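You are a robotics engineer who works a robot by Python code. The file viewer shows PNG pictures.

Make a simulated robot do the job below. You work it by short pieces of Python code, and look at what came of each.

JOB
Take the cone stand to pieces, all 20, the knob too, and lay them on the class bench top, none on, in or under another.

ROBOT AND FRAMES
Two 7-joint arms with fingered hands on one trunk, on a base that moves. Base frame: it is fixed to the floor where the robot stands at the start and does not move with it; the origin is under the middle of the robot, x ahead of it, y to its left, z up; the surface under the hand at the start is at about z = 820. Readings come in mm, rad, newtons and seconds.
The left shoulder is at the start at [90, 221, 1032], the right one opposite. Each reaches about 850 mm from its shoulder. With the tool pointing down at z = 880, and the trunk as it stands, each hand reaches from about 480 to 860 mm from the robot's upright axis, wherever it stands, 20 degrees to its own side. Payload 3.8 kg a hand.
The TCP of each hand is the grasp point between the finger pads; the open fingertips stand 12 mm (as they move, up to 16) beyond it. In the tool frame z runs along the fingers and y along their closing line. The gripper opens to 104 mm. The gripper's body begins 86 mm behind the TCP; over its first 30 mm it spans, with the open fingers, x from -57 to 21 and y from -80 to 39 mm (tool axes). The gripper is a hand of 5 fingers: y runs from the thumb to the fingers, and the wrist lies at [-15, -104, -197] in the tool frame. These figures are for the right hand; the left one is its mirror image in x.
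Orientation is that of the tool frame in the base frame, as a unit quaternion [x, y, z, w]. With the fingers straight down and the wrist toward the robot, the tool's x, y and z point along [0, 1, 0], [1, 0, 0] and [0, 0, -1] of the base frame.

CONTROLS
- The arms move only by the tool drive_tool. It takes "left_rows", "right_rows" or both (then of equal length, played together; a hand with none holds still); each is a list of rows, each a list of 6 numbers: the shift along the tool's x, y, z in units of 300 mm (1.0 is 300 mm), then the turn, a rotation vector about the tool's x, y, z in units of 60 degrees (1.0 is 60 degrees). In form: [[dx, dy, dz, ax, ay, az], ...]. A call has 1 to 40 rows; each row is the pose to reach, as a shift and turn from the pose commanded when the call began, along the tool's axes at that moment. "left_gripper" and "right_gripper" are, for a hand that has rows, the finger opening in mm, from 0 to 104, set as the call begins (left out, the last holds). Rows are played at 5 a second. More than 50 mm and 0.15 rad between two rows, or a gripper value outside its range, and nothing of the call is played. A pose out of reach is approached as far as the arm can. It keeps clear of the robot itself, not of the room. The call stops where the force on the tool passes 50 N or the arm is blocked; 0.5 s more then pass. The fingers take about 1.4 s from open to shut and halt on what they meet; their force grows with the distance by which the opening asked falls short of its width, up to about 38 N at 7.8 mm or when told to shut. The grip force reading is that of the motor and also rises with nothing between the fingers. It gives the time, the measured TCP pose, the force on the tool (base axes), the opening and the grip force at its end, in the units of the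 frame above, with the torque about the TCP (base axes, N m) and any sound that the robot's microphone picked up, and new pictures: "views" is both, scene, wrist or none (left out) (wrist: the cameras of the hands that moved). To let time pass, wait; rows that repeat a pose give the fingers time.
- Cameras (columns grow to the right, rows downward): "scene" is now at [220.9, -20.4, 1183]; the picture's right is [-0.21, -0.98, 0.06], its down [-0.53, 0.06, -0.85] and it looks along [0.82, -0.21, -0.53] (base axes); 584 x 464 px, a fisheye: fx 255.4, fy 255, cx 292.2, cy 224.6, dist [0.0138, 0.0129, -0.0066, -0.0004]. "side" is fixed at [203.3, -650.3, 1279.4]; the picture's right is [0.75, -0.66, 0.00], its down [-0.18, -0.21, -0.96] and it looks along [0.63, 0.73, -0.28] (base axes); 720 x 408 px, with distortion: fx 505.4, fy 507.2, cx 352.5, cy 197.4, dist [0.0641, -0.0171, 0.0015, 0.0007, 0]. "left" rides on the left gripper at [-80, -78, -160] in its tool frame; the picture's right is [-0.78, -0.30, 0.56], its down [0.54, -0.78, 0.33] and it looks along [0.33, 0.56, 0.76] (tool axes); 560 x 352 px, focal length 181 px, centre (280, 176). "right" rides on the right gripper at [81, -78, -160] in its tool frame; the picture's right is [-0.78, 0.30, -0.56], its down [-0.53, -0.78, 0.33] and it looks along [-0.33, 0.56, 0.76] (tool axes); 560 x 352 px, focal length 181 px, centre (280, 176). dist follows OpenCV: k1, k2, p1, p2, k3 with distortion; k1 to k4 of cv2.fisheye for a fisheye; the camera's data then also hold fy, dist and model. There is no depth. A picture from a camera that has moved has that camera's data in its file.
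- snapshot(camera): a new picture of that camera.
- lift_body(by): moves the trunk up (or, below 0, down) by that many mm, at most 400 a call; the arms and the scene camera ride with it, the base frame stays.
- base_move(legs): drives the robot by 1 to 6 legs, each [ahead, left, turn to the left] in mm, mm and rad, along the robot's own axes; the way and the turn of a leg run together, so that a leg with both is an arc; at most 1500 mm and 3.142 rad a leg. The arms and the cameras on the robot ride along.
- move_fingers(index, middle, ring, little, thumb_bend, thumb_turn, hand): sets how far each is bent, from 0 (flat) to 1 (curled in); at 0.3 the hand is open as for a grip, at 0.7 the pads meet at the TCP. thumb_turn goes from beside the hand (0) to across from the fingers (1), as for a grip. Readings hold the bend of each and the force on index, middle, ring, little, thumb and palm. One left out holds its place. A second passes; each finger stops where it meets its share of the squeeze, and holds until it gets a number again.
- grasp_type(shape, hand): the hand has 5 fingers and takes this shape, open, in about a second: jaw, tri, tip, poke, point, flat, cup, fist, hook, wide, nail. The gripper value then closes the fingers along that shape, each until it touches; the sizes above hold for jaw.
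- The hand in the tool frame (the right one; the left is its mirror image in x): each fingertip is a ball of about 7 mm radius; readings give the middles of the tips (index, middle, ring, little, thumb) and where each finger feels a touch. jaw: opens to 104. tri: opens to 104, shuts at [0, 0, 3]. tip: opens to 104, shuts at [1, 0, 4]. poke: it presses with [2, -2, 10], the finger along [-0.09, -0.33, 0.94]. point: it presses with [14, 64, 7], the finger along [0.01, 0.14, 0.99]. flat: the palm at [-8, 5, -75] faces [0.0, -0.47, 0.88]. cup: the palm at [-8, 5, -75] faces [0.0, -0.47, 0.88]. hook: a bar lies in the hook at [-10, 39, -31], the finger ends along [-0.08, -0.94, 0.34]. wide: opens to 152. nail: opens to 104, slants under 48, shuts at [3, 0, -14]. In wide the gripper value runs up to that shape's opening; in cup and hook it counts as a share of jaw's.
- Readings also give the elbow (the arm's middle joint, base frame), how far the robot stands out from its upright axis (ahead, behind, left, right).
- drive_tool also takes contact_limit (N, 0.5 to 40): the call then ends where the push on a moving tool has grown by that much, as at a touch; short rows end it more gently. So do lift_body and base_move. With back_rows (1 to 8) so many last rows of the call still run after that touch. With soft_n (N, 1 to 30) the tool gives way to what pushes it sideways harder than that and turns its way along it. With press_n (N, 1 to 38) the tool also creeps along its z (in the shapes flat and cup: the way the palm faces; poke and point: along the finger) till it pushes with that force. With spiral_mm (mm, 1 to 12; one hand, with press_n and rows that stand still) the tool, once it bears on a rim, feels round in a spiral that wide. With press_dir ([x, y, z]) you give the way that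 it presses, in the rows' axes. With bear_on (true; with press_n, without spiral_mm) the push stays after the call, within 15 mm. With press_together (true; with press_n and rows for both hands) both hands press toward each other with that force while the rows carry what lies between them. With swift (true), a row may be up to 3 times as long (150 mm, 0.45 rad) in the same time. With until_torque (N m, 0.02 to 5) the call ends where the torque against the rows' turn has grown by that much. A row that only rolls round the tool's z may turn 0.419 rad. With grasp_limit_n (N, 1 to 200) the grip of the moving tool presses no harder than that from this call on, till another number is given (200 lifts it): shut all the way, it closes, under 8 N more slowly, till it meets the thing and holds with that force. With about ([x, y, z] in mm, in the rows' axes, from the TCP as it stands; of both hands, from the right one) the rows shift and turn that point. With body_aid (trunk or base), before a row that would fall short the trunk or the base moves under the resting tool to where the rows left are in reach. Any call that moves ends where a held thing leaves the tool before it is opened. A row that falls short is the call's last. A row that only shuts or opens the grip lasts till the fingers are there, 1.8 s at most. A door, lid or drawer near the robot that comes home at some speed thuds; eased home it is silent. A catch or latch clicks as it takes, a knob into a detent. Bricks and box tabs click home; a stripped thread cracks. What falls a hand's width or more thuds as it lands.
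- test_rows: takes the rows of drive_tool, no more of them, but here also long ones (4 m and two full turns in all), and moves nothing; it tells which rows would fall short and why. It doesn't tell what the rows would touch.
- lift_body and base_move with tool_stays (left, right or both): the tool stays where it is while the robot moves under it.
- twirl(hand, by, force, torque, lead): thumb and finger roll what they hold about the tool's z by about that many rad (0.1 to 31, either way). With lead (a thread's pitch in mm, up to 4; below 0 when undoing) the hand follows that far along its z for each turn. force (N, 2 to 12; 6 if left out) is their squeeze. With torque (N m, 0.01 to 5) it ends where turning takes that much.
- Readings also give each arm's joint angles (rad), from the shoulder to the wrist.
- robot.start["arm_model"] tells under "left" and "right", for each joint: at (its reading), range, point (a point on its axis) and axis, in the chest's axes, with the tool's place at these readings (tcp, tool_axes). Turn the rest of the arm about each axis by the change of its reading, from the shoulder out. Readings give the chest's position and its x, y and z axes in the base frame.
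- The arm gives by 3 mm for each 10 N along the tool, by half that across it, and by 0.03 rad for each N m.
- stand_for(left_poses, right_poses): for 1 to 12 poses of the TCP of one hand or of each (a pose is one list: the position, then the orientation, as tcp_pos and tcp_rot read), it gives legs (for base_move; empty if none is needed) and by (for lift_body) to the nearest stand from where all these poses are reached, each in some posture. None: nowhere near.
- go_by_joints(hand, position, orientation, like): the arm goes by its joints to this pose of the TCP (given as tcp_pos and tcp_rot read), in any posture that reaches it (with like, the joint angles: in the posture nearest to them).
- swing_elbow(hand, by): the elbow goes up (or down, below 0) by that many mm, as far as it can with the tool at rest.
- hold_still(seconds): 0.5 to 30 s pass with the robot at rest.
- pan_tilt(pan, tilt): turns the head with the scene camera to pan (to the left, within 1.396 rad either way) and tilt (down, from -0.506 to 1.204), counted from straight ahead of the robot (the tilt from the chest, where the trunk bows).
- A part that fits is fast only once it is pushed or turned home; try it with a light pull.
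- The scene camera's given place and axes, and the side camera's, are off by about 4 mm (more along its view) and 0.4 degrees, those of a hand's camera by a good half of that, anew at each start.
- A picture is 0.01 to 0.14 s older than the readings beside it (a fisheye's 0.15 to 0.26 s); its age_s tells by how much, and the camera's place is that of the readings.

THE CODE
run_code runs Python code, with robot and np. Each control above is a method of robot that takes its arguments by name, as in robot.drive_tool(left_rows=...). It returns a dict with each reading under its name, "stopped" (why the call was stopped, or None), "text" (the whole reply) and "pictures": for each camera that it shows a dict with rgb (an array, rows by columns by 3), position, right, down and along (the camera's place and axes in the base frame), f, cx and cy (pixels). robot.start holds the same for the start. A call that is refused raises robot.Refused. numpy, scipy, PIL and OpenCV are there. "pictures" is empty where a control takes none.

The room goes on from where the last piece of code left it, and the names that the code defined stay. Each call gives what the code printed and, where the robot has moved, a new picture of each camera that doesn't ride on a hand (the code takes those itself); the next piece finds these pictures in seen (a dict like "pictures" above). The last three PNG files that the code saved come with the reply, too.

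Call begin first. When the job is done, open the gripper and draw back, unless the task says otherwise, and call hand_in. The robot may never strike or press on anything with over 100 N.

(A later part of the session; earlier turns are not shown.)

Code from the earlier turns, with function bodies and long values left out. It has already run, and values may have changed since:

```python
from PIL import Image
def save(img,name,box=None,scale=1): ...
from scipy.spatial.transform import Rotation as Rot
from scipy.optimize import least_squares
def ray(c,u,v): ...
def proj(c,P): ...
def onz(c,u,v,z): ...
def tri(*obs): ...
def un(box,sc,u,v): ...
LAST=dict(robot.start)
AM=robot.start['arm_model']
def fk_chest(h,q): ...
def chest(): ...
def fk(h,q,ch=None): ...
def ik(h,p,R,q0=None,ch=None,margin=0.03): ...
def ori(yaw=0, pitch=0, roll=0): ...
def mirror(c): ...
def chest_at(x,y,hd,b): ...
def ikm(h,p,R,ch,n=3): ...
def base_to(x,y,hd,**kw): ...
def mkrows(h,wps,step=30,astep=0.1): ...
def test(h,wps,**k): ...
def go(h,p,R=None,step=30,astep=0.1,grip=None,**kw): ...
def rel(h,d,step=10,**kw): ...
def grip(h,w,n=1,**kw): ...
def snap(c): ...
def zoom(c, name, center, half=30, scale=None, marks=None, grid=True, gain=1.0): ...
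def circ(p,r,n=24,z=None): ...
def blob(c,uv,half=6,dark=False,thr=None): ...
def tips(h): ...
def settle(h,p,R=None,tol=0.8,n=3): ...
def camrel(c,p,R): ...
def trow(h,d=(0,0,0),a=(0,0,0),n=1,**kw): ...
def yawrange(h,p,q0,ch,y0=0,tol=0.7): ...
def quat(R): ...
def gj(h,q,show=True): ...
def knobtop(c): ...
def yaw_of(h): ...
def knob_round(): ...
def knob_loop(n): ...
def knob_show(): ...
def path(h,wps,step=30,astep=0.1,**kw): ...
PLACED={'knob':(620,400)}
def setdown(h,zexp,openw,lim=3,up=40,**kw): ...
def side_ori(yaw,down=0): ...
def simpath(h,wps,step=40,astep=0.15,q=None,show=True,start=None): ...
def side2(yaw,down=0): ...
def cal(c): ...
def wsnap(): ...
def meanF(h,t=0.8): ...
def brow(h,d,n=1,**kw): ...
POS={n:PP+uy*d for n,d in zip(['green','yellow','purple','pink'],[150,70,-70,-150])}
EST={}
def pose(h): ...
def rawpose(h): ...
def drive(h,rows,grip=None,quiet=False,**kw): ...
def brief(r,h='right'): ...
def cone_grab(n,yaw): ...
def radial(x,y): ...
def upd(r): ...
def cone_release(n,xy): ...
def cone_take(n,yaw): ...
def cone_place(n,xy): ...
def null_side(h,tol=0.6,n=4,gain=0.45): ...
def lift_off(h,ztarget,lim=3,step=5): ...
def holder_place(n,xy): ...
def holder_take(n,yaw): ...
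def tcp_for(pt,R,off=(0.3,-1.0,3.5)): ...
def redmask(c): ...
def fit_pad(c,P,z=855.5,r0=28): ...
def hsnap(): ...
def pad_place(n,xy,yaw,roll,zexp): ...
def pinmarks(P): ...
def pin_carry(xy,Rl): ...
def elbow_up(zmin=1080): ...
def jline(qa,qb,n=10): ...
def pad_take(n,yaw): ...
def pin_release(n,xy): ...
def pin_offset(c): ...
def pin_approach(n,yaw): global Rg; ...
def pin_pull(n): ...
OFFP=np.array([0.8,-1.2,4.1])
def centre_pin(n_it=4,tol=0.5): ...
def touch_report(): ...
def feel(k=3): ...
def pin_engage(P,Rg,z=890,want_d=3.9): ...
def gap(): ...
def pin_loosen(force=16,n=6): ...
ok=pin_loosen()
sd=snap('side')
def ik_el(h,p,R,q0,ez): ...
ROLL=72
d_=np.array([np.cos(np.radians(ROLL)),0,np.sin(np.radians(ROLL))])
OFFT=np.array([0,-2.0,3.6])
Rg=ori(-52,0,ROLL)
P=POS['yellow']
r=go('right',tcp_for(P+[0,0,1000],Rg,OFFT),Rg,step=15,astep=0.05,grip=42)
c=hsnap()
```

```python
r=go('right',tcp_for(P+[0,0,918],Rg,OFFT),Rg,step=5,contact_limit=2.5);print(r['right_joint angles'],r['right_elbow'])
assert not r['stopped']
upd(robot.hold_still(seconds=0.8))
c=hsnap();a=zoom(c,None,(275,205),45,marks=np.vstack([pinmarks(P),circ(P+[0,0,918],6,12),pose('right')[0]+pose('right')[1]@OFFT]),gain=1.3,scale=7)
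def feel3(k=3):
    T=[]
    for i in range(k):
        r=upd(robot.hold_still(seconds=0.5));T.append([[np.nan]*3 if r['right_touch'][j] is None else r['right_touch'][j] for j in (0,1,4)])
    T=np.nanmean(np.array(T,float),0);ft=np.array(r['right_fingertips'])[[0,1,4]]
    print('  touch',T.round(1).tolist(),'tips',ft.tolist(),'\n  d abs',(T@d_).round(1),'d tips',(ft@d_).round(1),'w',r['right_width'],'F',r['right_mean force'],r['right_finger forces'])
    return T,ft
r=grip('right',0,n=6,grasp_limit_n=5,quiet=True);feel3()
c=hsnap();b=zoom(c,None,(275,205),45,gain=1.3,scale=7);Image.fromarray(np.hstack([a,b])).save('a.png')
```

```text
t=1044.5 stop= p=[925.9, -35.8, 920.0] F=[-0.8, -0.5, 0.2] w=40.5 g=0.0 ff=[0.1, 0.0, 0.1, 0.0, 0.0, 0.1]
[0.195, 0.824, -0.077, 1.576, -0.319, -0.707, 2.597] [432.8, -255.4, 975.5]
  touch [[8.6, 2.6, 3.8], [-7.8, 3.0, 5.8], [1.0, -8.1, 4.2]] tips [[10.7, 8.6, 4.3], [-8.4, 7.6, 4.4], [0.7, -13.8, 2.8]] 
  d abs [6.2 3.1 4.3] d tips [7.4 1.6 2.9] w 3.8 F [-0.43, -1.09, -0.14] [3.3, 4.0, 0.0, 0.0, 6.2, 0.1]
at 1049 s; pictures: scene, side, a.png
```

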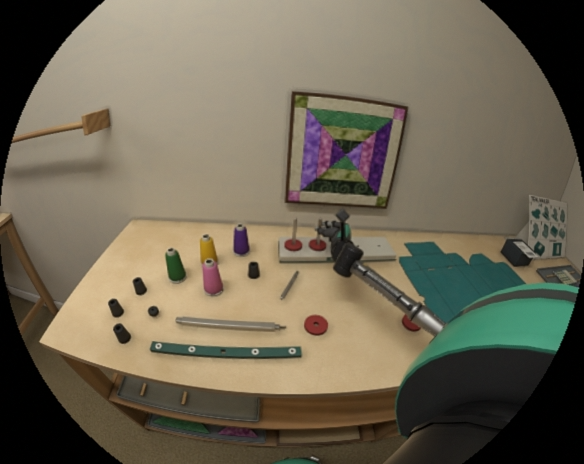

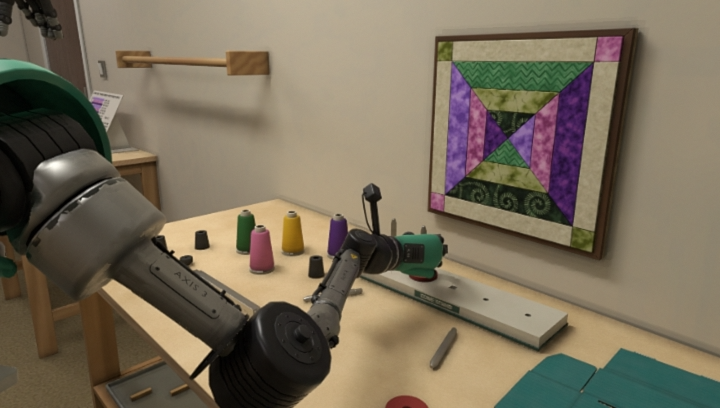

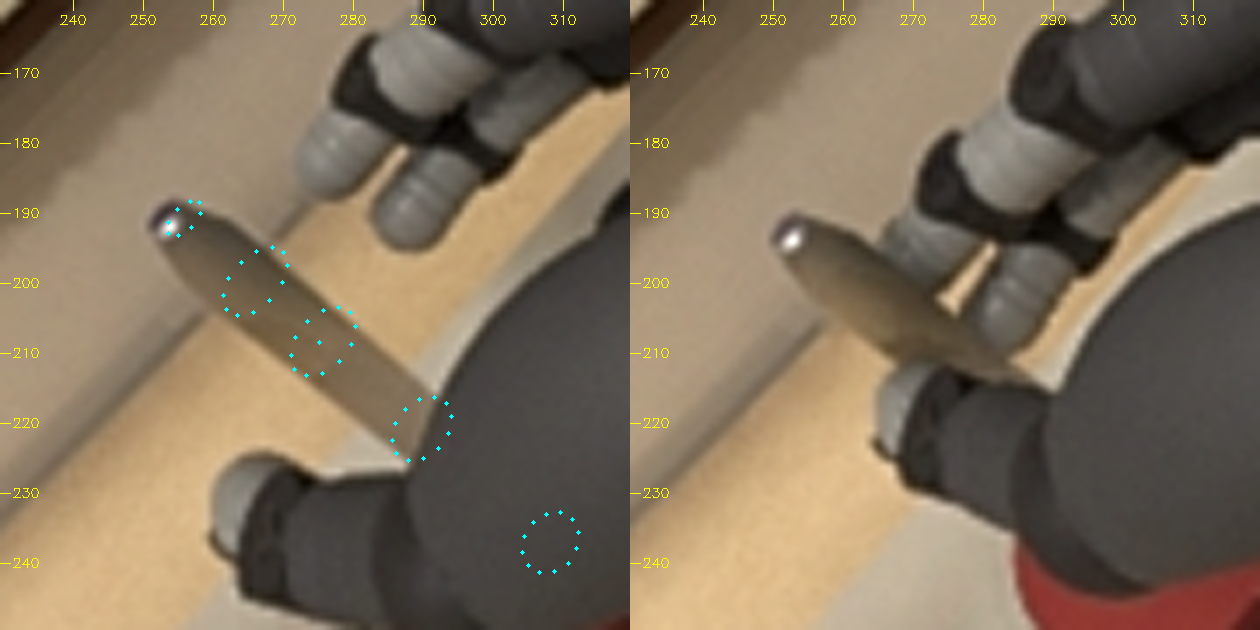

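```python
def gap3():
    ft=np.array(LAST['right_fingertips']);return (ft[0,1]+ft[1,1])/2-ft[4,1]
r=grip('right',26,n=4,quiet=True)
trow('right',d_*1.0+np.array([0,-0.4,0]),n=2,quiet=True);upd(robot.hold_still(seconds=0.8))
r=grip('right',0,n=6,grasp_limit_n=5,quiet=True);feel3(2)
def loosen3(force,n=6):
    r=grip('right',0,n=5,grasp_limit_n=force,quiet=True);feel3(1)
    for i in range(n):
        if gap3()<17: return False
        r=brow('right',[0,0,1.5],n=2,quiet=True)
        F,T=meanF('right',0.5);print(F,rawpose('right')[0],LAST['right_width'],round(gap3(),1))
        if not(F[2]>-13 and gap3()>17 and np.hypot(F[0],F[1])<4): return False
    return F[2]>-5.5
print(loosen3(11,5));feel3(2)
c=hsnap();zoom(c,'a.png',(275,205),45,gain=1.3)
```

```text
touch [[7.9, 4.8, 3.2], [-8.0, 5.6, 4.4], [0.3, -7.2, 2.8]] tips [[9.3, 8.8, 4.4], [-8.0, 9.4, 4.0], [0.4, -12.3, 3.1]] 
  d abs [5.5 1.7 2.8] d tips [7.1 1.3 3.1] w 6.2 F [-0.24, -0.45, -0.02] [2.5, 3.3, 0.1, 0.1, 5.7, 0.1]
  touch [[7.3, 4.4, 2.6], [-9.4, 4.8, 4.4], [0.0, -6.9, 3.7]] tips [[9.3, 8.8, 4.4], [-8.7, 10.5, 4.3], [-0.5, -11.9, 3.0]] 
  d abs [4.7 1.3 3.5] d tips [7.1 1.4 2.7] w 5.3 F [0.4, -0.26, -0.23] [5.2, 6.3, 0.0, 0.1, 11.4, 0.0]
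[ 0.32 -0.1  -2.59] [926.9 -35.4 919.8] 5.3 21.6
[-0.14 -0.49 -4.92] [926.8 -36.  920.3] 5.3 21.6
[-0.47  0.05 -8.27] [926.5 -36.5 920.7] 3.7 21.5
[-0.2  -0.33 -0.49] [925.7 -36.3 925.9] 3.4 22.0
[-0.06 -0.45 -0.52] [925.9 -36.3 926. ] 3.4 22.0
True
  touch [[8.4, 3.8, 2.8], [-8.4, 5.2, 4.7], [1.3, -6.9, 3.0]] tips [[7.8, 9.2, 4.0], [-7.8, 10.0, 4.0], [0.4, -12.4, 3.0]] 
  d abs [5.3 1.9 3.2] d tips [6.2 1.4 3. ] w 3.4 F [-0.23, -0.18, -0.84] [6.0, 5.3, 0.0, 0.0, 10.9, 0.0]
a.png origin (230, 160) scale 10
at 1064 s; pictures: scene, side, a.png
```

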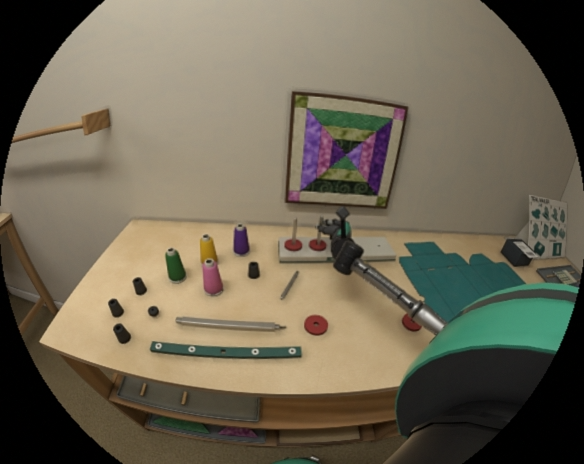

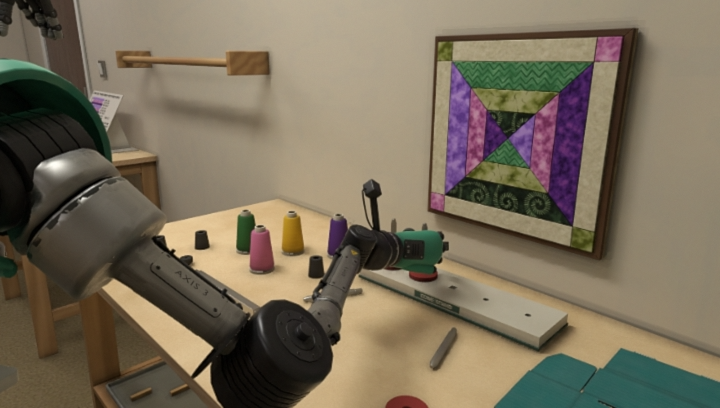

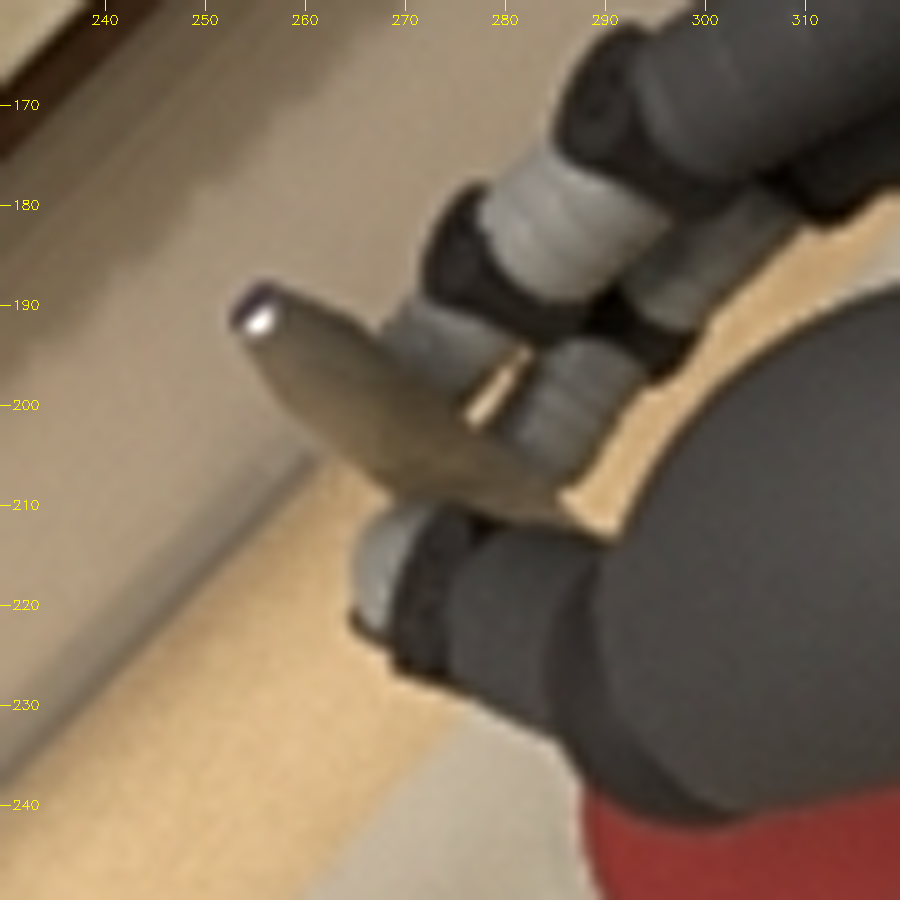

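```python
def held3(): return gap3()>18 and LAST['right_grasp_force']>3 and LAST['right_finger forces'][4]>2
def pin_out_carry(xy,yl):
    r=grip('right',0,n=4,grasp_limit_n=8,quiet=True)
    ok=lift_off('right',968,lim=4,step=3);assert ok and held3()
    c=hsnap();a=zoom(c,None,(275,205),45,gain=1.3,scale=5)
    p,R=pose('right');Rl=ori(yl,0,ROLL-90)
    W=[([815,p[1]-30,965],None),([xy[0]+5,xy[1],925],ori((yl-52)/2,0,25)),([xy[0],xy[1],870],Rl),([xy[0],xy[1],846],Rl,8)]
    t=test('right',W+[([xy[0],xy[1],826],Rl)],step=40,astep=0.14)['text'];assert t.startswith('every row'),t
    r=path('right',W[:1],step=15,quiet=True);assert not r['stopped'] and held3();print(r['right_joint angles'],r['right_elbow'])
    r=path('right',W[1:2],step=15,astep=0.07,quiet=True);assert not r['stopped'] and held3();print(r['right_joint angles'],r['right_elbow'])
    c=hsnap();b=zoom(c,None,(275,205),45,gain=1.3,scale=5)
    r=path('right',W[2:],step=15,astep=0.07);print(r['right_joint angles'],r['right_elbow'])
    c=hsnap();cc=zoom(c,None,(275,205),45,gain=1.3,scale=5);Image.fromarray(np.hstack([a,b,cc])).save('a.png')
    sd=snap('side');zoom(sd,'b.png',[xy[0],xy[1],860],60,gain=1.2)
pin_out_carry((786,-107),-50)
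```

```text
HEARD 1068.7 pop
[-0.33, 0.798, 0.318, 2.11, -0.246, -0.874, 2.525] [349.9, -319.1, 985.1]
[-0.279, 1.335, 0.291, 2.021, 0.581, -1.422, 2.066] [443.2, -341.6, 1105.3]
t=1076.9 stop= p=[785.7, -106.6, 847.6] F=[0.5, -0.4, -0.7] w=4.2 g=7.6 ff=[3.8, 3.7, 0.0, 0.1, 7.8, 0.0]
    touch=[[8.1, 5.5, 1.7], [-8.5, 5.4, 6.3], None, None, [0.9, -7.2, 3.6]]
[-1.007, 2.295, 0.424, 1.438, 1.461, -1.326, 1.888] [557.1, -172.4, 1236.0]
b.png origin (341, 245) scale 7
at 1077 s; pictures: scene, side, a.png, b.png
```

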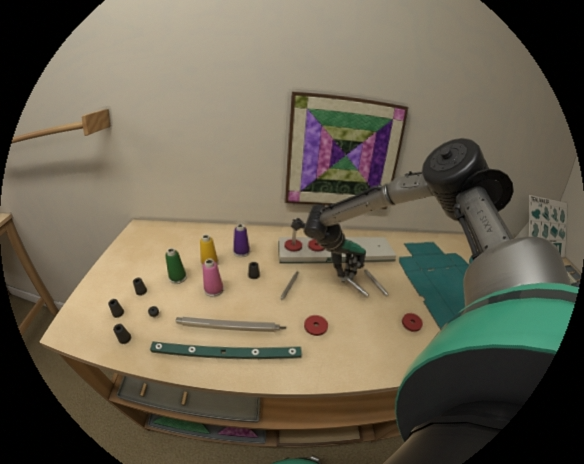

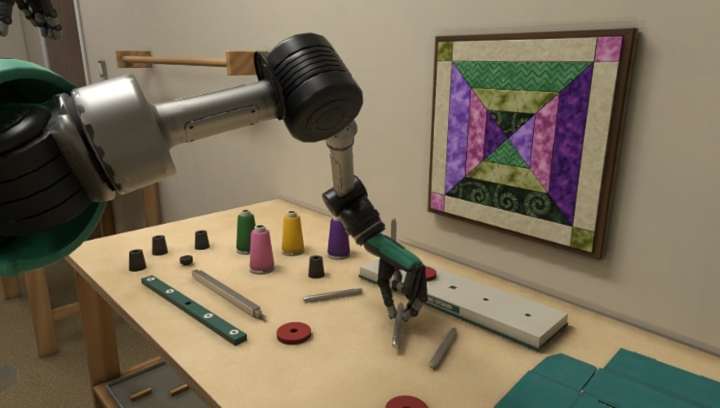

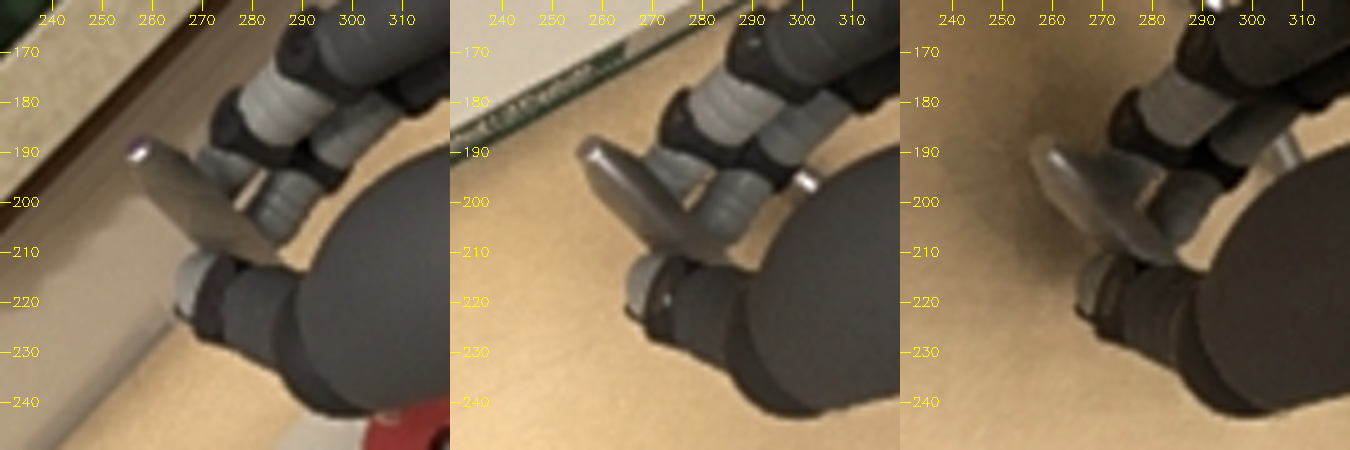

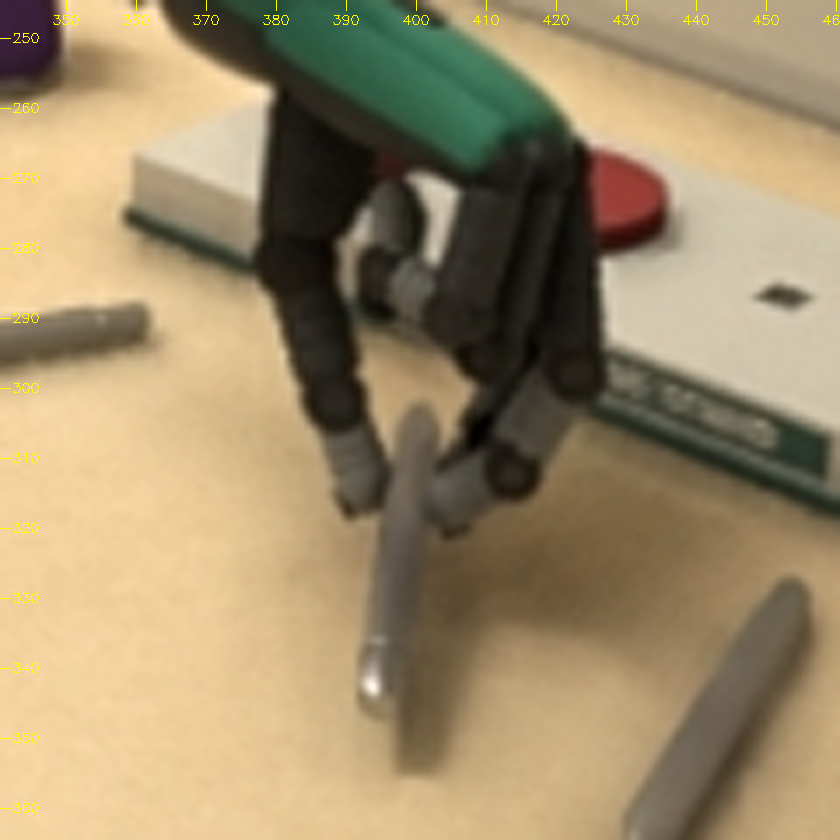

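```python
def pin_release(n,xy):
    r=setdown('right',833,60,lim=2.5);assert r['stopped'] and 'force' in r['stopped'] and gap3()>17
    grip('right',0,n=3,grasp_limit_n=3,quiet=True)
    grip('right',15,n=6,quiet=True)
    ca=hsnap()
    upd(robot.hold_still(seconds=1.5))
    r=rel('right',[0,0,1.0],quiet=True)
    grip('right',24,n=5,quiet=True)
    cb_=hsnap()
    r=rel('right',[0,0,20],step=3,quiet=True)
    r=rel('right',[0,0,70],step=20,quiet=True)
    PLACED['pin '+n]=xy
    c=hsnap();upd(robot.hold_still(seconds=2));c2_=hsnap()
    a=zoom(ca,None,(275,200),45,gain=1.5,scale=6);b=zoom(cb_,None,(275,200),45,gain=1.5,scale=6)
    Image.fromarray(np.hstack([a,b])).save('a.png')
    a=zoom(c,None,[xy[0],xy[1],826],60,gain=1.3,scale=5);b=zoom(c2_,None,[xy[0],xy[1],826],60,gain=1.3,scale=5)
    Image.fromarray(np.hstack([a,b])).save('b.png')
print(test('right',[([786,-107,826],None),([786,-107,930],None)])['text'])
pin_release('yellow',(765,-125))
print(LAST['right_joint angles'],LAST['right_elbow'])
```

```text
every row is in reach
right fingertips at the last pose, as now bent (base frame): [[797.0, -109.0, 924.0], [784.0, -120.0, 928.0], [780.0, -106.0, 1000.0], [772.0, -112.0, 1009.0], [778.0, -98.0, 927.0]]
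t=1079.3 stop=stopped in row 7 (right hand): the force on the tool changed by as muc p=[784.8, -106.2, 834.4] F=[-0.2, -0.1, 0.4] w=4.3 g=7.8 ff=[5.5, 3.9, 0.0, 0.0, 8.3, 0.1]
    touch=[[10.3, 5.2, 4.2], [-7.3, 4.4, 6.3], None, None, [1.7, -6.8, 4.0]]
[-0.787, 2.243, 0.405, 1.517, 1.471, -1.468, 1.799] [540.2, -197.6, 1273.3]
at 1091 s; pictures: scene, side, a.png, b.png
```

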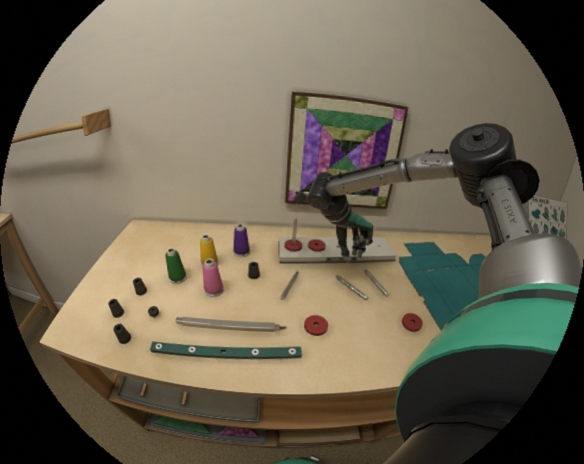

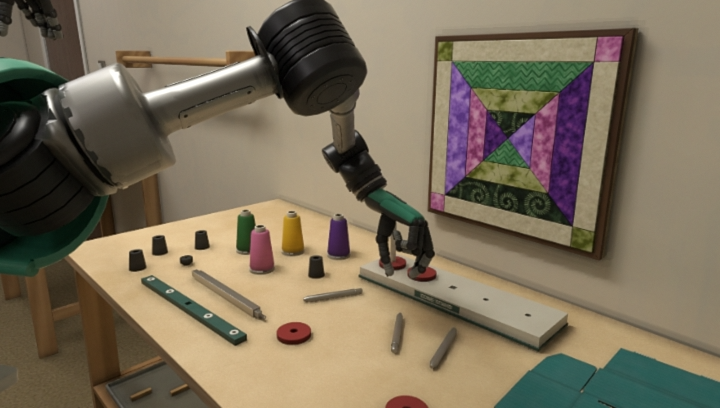

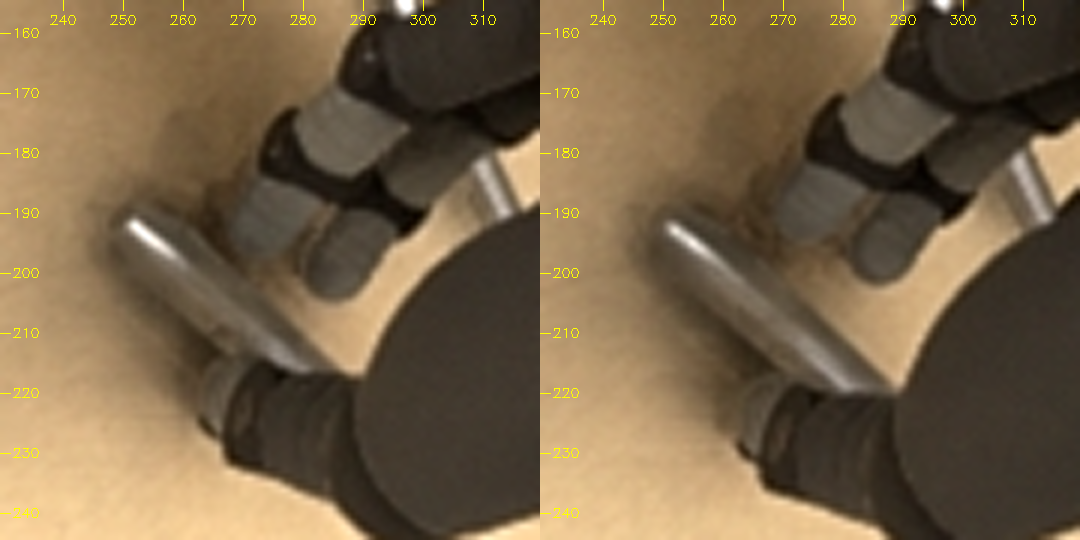

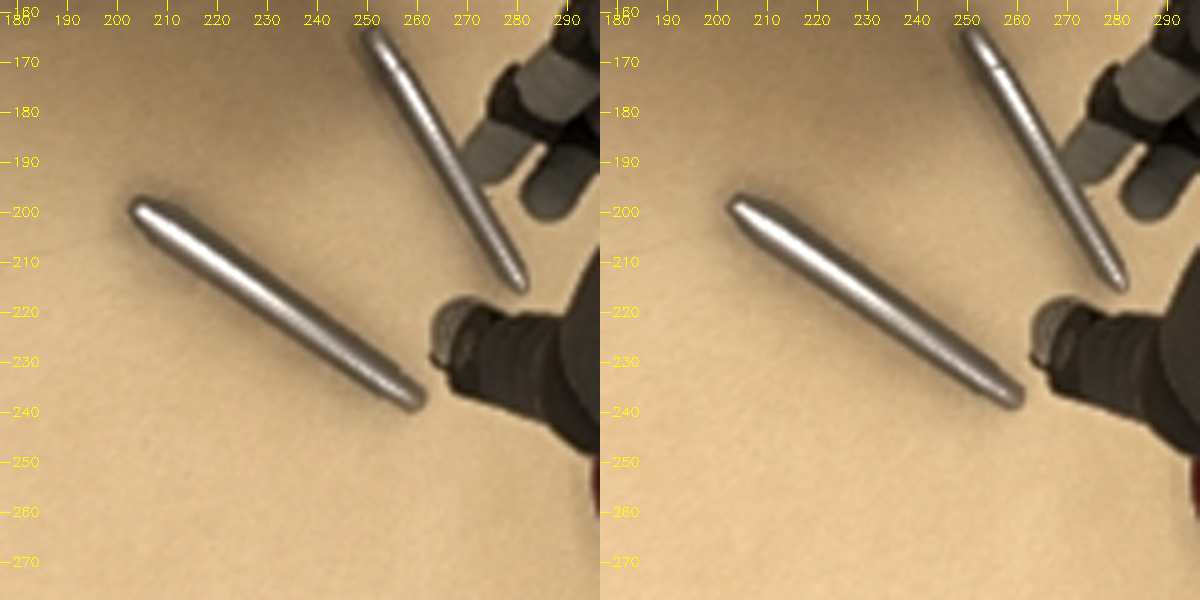

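```python
r=rel('right',[-10,0,70],step=20,quiet=True)
q0=np.array(LAST['right_joint angles'])
qt,e=ik('right',np.array([800,-70,1040.]),ori(0),np.array([1.0,1.4,-0.7,1.7,1.1,-1.4,0.8]));print(qt,e);jline(q0,qt,5)
```

```text
[ 1.    1.51 -0.69  1.84  1.08 -1.37  0.92] 0.0006003196399719664
0.0 [ 774. -107.  997.] cam [ 817.   35. 1123.] elbow [ 521. -215. 1298.] wrist [ 743.    3. 1190.]
0.2 [ 784. -169. 1030.] cam [ 816.  -33. 1166.] elbow [ 488. -270. 1299.] wrist [ 741.  -72. 1228.]
0.4 [ 783. -200. 1034.] cam [ 800.  -73. 1180.] elbow [ 462. -312. 1275.] wrist [ 730. -125. 1238.]
0.6 [ 784. -192. 1024.] cam [ 779.  -77. 1180.] elbow [ 450. -336. 1237.] wrist [ 718. -144. 1232.]
0.8 [ 792. -145. 1020.] cam [ 753.  -46. 1183.] elbow [ 456. -338. 1198.] wrist [ 709. -129. 1227.]
1.0 [ 800.  -70. 1040.] cam [ 719.    9. 1198.] elbow [ 477. -322. 1170.] wrist [ 696.  -85. 1237.]
at 1092 s; pictures: scene, side
```

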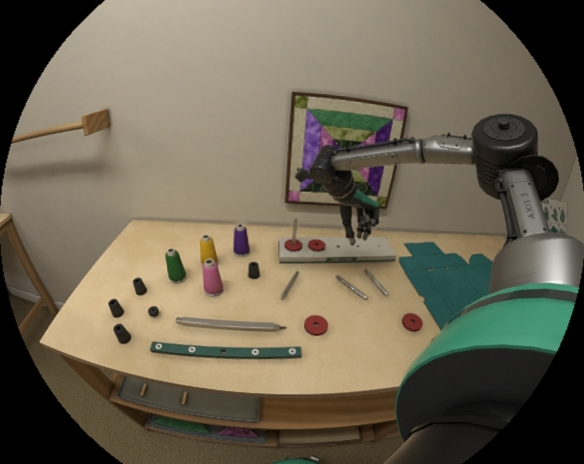

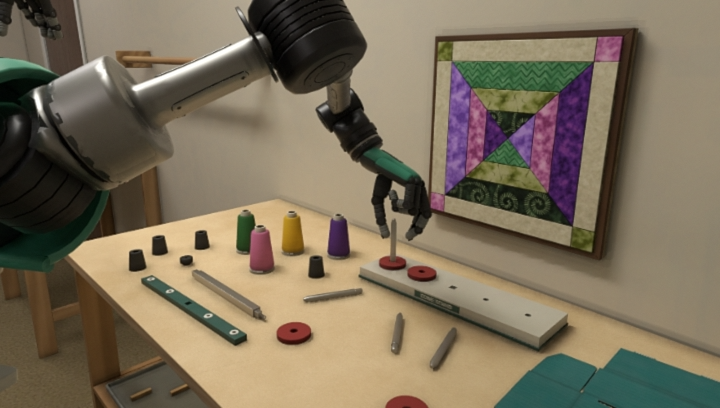

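```python
for f in (0.5,1.0): gj('right',q0+(qt-q0)*f)
EST.clear()
pad_take('yellow',5)
pad_place('yellow',(625,-182),-5,0,833)
```

```text
None [782.6, -202.9, 1029.4] [0.234, 1.84, -0.157, 1.719, 1.264, -1.508, 1.319]
None [800.8, -69.3, 1039.3] [0.689, 1.461, -0.318, 1.845, 1.047, -1.433, 0.885]
pad [926.76 -29.11   0.  ] 28.72569141649824 501
t=1103.7 stop=stopped in row 9 (right hand): the force on the tool changed by as muc p=[929.5, -29.5, 858.8] F=[0.7, -0.8, 1.0] w=72.7 g=0.1 ff=[0.0, 1.3, 0.1, 0.0, 0.0, 0.0]
    touch=[None, [-9.6, 43.7, 12.1], None, None, None]
pad (array([928.05, -29.12,   0.  ]), np.float64(29.289330302012733), 484) [[972.34 -17.11 855.63]
 [973.99 -34.34 854.76]
 [884.92 -33.76 855.4 ]]
t=1105.5 stop= p=[929.2, -29.0, 859.1] F=[-0.15, -0.02, 1.92] w=52.2 g=5.4 ff=[3.7, 2.9, 0.1, 0.0, 5.6, 0.1]
    touch=[[9.0, 29.3, 6.0], [-7.8, 28.8, 4.0], None, None, [0.4, -27.9, 2.9]]
t=1107.6 stop= p=[928.0, -29.7, 874.9] F=[0.3, 0.6, -0.8] w=52.2 g=5.5 ff=[2.7, 2.9, 0.0, 0.1, 5.7, 0.0]
    touch=[[7.8, 27.9, 4.0], [-7.9, 28.0, 3.9], None, None, [0.6, -28.2, 3.0]]
c.png origin (225, 155) scale 9
elbow [367.8, -359.3, 1288.2]
t=1117.0 stop=stopped in row 8 (right hand): the force on the tool changed by as muc p=[625.8, -182.4, 831.2] F=[0.2, 0.2, 0.3] w=51.8 g=5.6 ff=[3.8, 2.7, 0.1, 0.0, 5.8, 0.0]
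    touch=[[8.8, 29.1, 6.2], [-7.6, 29.3, 4.2], None, None, [0.4, -28.2, 3.8]]
b.png origin (310, 308) scale 9
at 1122 s; pictures: scene, side, c.png, b.png, a.png
```

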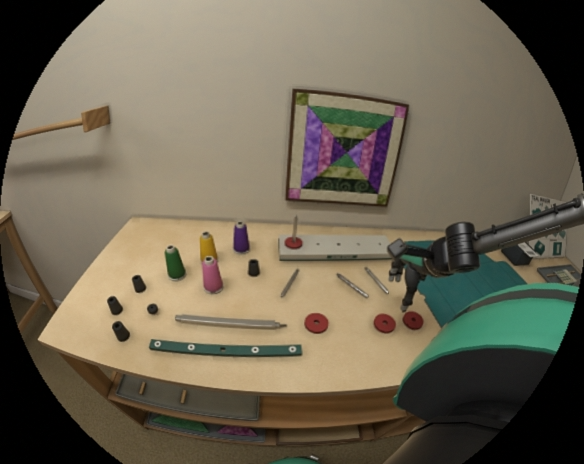

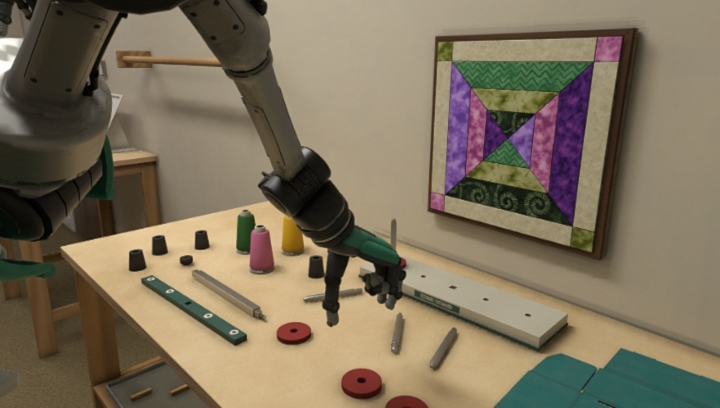

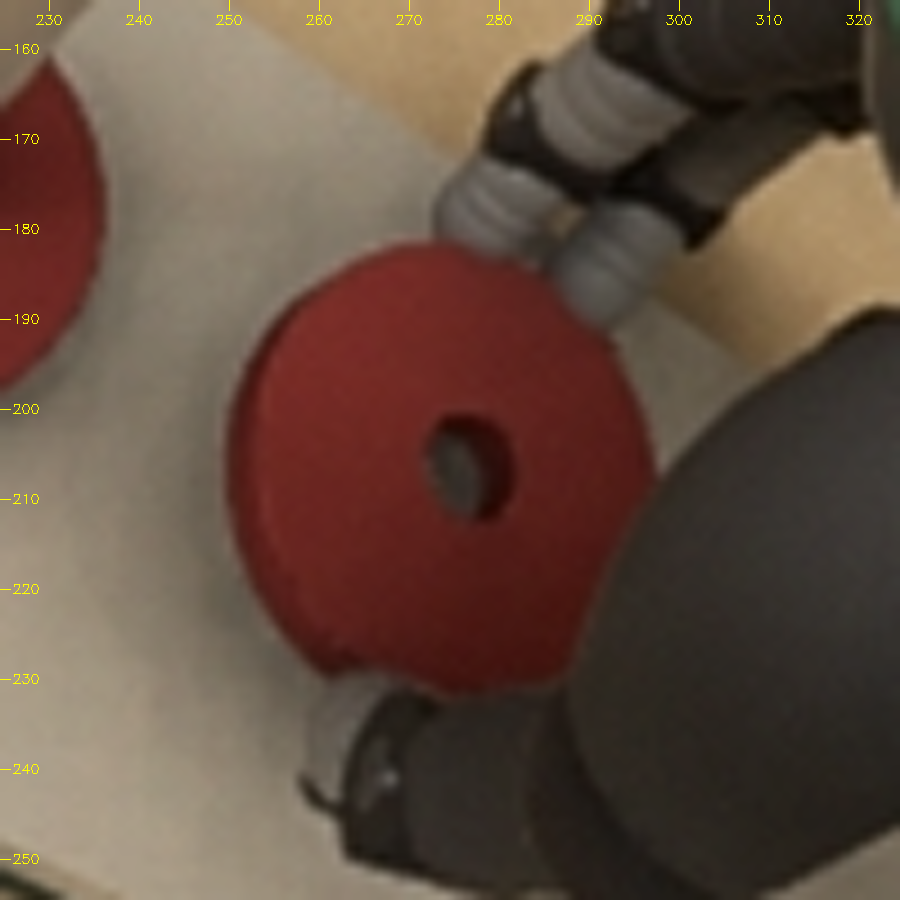

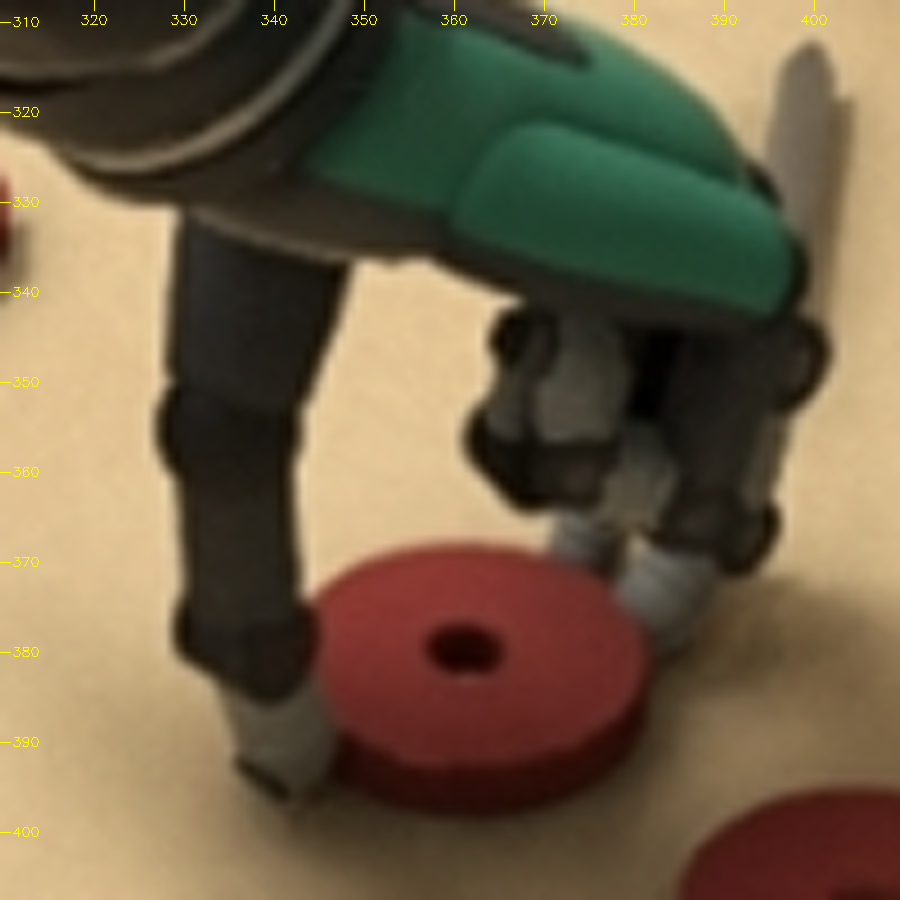

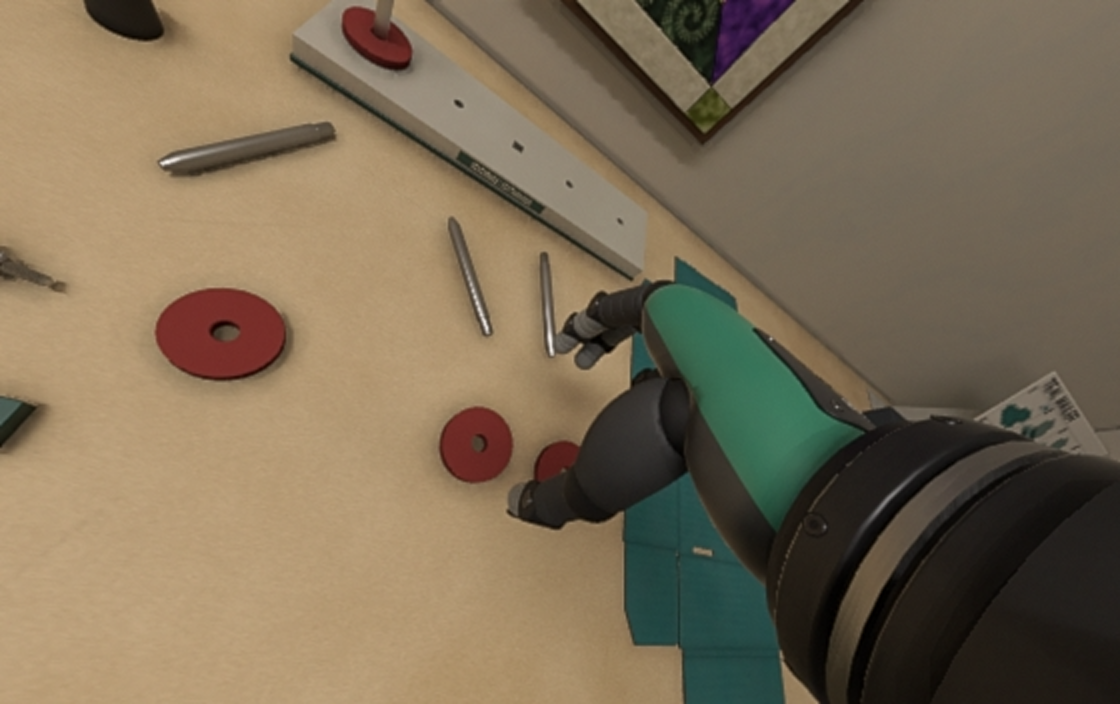

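```python
import inspect
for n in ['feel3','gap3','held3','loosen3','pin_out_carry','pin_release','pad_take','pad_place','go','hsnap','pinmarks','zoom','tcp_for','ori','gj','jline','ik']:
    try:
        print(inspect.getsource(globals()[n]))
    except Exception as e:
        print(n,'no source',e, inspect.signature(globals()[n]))
print(POS)
print(pose('right'))
s=snap('scene'); 
print(type(s))
```

```text
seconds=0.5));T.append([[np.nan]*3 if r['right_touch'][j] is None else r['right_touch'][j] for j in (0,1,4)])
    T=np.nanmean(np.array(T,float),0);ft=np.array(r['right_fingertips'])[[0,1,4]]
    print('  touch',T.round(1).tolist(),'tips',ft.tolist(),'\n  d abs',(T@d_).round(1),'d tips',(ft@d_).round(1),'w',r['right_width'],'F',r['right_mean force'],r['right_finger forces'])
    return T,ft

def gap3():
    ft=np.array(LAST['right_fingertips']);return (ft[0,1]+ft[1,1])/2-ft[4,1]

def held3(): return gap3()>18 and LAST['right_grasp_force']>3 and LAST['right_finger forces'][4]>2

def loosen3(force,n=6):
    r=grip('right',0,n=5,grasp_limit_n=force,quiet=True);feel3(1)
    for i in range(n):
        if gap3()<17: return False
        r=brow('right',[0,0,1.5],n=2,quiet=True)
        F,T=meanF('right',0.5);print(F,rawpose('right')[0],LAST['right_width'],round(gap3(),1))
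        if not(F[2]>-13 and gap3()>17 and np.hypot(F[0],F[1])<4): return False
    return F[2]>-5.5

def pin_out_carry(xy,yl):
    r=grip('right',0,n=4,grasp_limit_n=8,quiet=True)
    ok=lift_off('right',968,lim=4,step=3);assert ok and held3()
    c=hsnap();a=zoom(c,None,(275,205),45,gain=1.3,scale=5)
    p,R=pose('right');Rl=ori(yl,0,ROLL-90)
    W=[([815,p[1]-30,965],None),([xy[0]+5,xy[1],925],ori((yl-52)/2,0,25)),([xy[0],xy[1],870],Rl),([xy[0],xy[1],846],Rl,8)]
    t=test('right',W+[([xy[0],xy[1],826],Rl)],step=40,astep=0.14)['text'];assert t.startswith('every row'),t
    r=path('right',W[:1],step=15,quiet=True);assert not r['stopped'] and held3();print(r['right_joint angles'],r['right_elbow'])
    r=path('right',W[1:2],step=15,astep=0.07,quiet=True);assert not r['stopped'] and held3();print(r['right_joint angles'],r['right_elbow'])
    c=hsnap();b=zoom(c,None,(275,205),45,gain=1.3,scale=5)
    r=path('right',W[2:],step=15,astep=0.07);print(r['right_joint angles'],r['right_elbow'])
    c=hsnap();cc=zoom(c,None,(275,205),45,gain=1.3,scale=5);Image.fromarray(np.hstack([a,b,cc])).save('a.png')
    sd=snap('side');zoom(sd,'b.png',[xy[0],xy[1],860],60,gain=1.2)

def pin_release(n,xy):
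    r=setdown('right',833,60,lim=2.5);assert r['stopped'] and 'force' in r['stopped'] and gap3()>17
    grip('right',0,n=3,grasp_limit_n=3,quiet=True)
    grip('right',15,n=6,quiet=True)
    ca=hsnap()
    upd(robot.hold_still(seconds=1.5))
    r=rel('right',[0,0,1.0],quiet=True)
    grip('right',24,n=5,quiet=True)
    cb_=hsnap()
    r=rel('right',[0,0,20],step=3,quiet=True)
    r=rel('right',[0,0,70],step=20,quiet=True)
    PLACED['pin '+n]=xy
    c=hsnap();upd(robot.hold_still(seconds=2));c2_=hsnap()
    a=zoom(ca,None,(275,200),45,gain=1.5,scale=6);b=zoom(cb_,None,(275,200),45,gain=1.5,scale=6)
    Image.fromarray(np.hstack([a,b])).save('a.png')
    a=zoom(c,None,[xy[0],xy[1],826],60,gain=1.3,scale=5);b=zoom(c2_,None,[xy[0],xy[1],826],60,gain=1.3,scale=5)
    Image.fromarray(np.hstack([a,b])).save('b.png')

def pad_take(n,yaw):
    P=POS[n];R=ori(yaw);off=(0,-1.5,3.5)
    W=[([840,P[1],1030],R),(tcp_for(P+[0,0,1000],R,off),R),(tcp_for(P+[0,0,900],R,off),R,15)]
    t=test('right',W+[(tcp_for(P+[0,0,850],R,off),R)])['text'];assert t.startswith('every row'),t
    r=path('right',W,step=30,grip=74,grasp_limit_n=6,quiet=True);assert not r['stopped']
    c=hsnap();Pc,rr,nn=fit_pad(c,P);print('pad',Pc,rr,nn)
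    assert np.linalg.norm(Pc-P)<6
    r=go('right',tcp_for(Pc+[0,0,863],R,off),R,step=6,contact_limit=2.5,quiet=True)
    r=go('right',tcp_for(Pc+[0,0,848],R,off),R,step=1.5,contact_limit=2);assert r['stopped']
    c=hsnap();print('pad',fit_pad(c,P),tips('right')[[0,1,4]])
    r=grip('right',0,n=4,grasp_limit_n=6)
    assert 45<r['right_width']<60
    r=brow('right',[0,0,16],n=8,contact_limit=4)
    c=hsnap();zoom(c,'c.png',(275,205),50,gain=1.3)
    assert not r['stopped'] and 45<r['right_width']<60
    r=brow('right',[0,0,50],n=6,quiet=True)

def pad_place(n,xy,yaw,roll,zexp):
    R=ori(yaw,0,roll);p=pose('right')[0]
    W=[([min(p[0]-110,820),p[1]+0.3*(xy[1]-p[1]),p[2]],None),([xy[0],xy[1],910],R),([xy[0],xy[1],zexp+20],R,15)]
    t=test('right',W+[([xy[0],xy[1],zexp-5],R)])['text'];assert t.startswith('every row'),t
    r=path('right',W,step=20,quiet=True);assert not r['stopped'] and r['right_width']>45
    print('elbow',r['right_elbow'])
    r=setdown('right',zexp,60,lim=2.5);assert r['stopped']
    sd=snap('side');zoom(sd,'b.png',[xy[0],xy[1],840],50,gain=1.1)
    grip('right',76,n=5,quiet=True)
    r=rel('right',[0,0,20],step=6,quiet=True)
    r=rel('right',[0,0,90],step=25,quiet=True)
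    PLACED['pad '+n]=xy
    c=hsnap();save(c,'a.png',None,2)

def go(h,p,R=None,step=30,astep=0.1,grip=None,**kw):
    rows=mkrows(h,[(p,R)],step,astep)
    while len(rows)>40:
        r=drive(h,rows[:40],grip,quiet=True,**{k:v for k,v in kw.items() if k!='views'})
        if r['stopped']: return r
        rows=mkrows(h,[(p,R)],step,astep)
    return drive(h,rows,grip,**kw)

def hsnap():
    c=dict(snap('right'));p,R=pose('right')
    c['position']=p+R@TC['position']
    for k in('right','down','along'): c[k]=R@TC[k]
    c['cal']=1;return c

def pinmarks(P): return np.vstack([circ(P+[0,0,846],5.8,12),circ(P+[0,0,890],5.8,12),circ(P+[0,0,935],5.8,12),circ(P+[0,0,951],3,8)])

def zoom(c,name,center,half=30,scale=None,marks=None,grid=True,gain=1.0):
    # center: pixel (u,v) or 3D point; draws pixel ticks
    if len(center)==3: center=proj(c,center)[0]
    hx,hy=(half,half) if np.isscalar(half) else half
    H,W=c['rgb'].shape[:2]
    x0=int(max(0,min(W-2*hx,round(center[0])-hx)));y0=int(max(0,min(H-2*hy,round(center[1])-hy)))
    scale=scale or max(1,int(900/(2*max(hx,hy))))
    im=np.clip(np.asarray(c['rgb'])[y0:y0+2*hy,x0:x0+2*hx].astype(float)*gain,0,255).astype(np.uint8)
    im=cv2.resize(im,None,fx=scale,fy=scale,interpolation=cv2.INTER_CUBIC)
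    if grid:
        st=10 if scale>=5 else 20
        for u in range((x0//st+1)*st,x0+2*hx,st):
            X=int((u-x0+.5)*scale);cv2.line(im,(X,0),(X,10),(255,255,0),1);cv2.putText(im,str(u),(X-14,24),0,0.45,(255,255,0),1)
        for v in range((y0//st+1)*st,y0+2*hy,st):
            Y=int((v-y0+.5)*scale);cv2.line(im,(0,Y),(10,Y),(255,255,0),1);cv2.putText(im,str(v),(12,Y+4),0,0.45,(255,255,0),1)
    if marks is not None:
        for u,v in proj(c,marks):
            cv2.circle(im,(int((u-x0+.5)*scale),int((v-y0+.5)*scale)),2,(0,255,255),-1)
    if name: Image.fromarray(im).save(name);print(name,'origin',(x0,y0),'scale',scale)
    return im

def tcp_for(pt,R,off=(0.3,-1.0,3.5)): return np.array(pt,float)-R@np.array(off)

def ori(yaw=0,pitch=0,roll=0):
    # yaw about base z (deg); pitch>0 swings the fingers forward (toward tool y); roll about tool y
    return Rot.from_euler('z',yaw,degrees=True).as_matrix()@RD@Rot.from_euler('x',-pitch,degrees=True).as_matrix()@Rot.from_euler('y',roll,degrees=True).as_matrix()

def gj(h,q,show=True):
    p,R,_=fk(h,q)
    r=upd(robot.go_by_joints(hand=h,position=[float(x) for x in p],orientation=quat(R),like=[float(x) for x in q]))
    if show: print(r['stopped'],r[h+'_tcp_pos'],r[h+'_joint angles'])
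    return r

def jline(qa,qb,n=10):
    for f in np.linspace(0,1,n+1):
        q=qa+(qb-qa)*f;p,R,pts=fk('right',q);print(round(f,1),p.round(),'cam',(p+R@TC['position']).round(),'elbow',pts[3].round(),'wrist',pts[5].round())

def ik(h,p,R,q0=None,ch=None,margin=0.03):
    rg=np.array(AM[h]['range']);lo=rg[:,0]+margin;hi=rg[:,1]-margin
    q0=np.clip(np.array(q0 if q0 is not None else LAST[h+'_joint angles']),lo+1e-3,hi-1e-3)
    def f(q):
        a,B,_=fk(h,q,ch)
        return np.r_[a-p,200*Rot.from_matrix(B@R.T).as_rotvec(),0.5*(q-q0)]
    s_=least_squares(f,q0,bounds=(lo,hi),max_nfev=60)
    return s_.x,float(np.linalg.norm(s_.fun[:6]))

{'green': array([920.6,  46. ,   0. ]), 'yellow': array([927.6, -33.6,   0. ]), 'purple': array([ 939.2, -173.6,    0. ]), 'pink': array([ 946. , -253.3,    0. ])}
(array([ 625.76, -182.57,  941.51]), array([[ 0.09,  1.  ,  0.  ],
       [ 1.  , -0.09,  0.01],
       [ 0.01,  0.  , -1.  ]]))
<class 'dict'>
at 1122 s; pictures: none, as the robot has not moved
```

```python
print(LAST['right_joint angles'],LAST['right_elbow'])
P=POS['green'];Rg=ori(-52,0,72)
W=[([700,-130,1030],None),([900,20,1030],ori(-35,0,45)),(tcp_for(P+[0,0,1000],Rg,OFFT),Rg)]
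print(test('right',W+[(tcp_for(P+[0,0,918],Rg,OFFT),Rg)],step=40,astep=0.14)['text'])
r=path('right',W[:1],step=25);print(r['right_joint angles'],r['right_elbow'])
r=path('right',W[1:2],step=20,astep=0.06,grip=42);print(r['right_joint angles'],r['right_elbow'])
```

```text
[0.632, 2.47, -1.084, 2.491, 0.887, -0.534, 1.595] [316.4, -322.7, 1357.4]
every row is in reach
right fingertips at the last pose, as now bent (base frame): [[951.0, 12.0, 925.0], [946.0, 9.0, 908.0], [866.0, 12.0, 911.0], [858.0, 6.0, 902.0], [892.0, 82.0, 917.0]]
t=1123.4 stop= p=[700.3, -129.7, 1030.7] F=[0.5, 0.1, -0.1] w=76.3 g=0.2 ff=[0.1, 0.1, 0.0, 0.0, 0.0, 0.1]
[0.667, 2.26, -0.665, 2.25, 1.405, -0.883, 1.203] [355.9, -340.5, 1327.5]
t=1127.1 stop= p=[900.3, 22.0, 1027.8] F=[0.5, 0.1, -0.1] w=41.7 g=0.0 ff=[0.0, 0.1, 0.0, 0.0, 0.0, 0.0]
[0.675, 1.117, -0.321, 1.702, 0.569, -1.145, 1.794] [504.6, -265.4, 1068.2]
at 1127 s; pictures: scene, side
```

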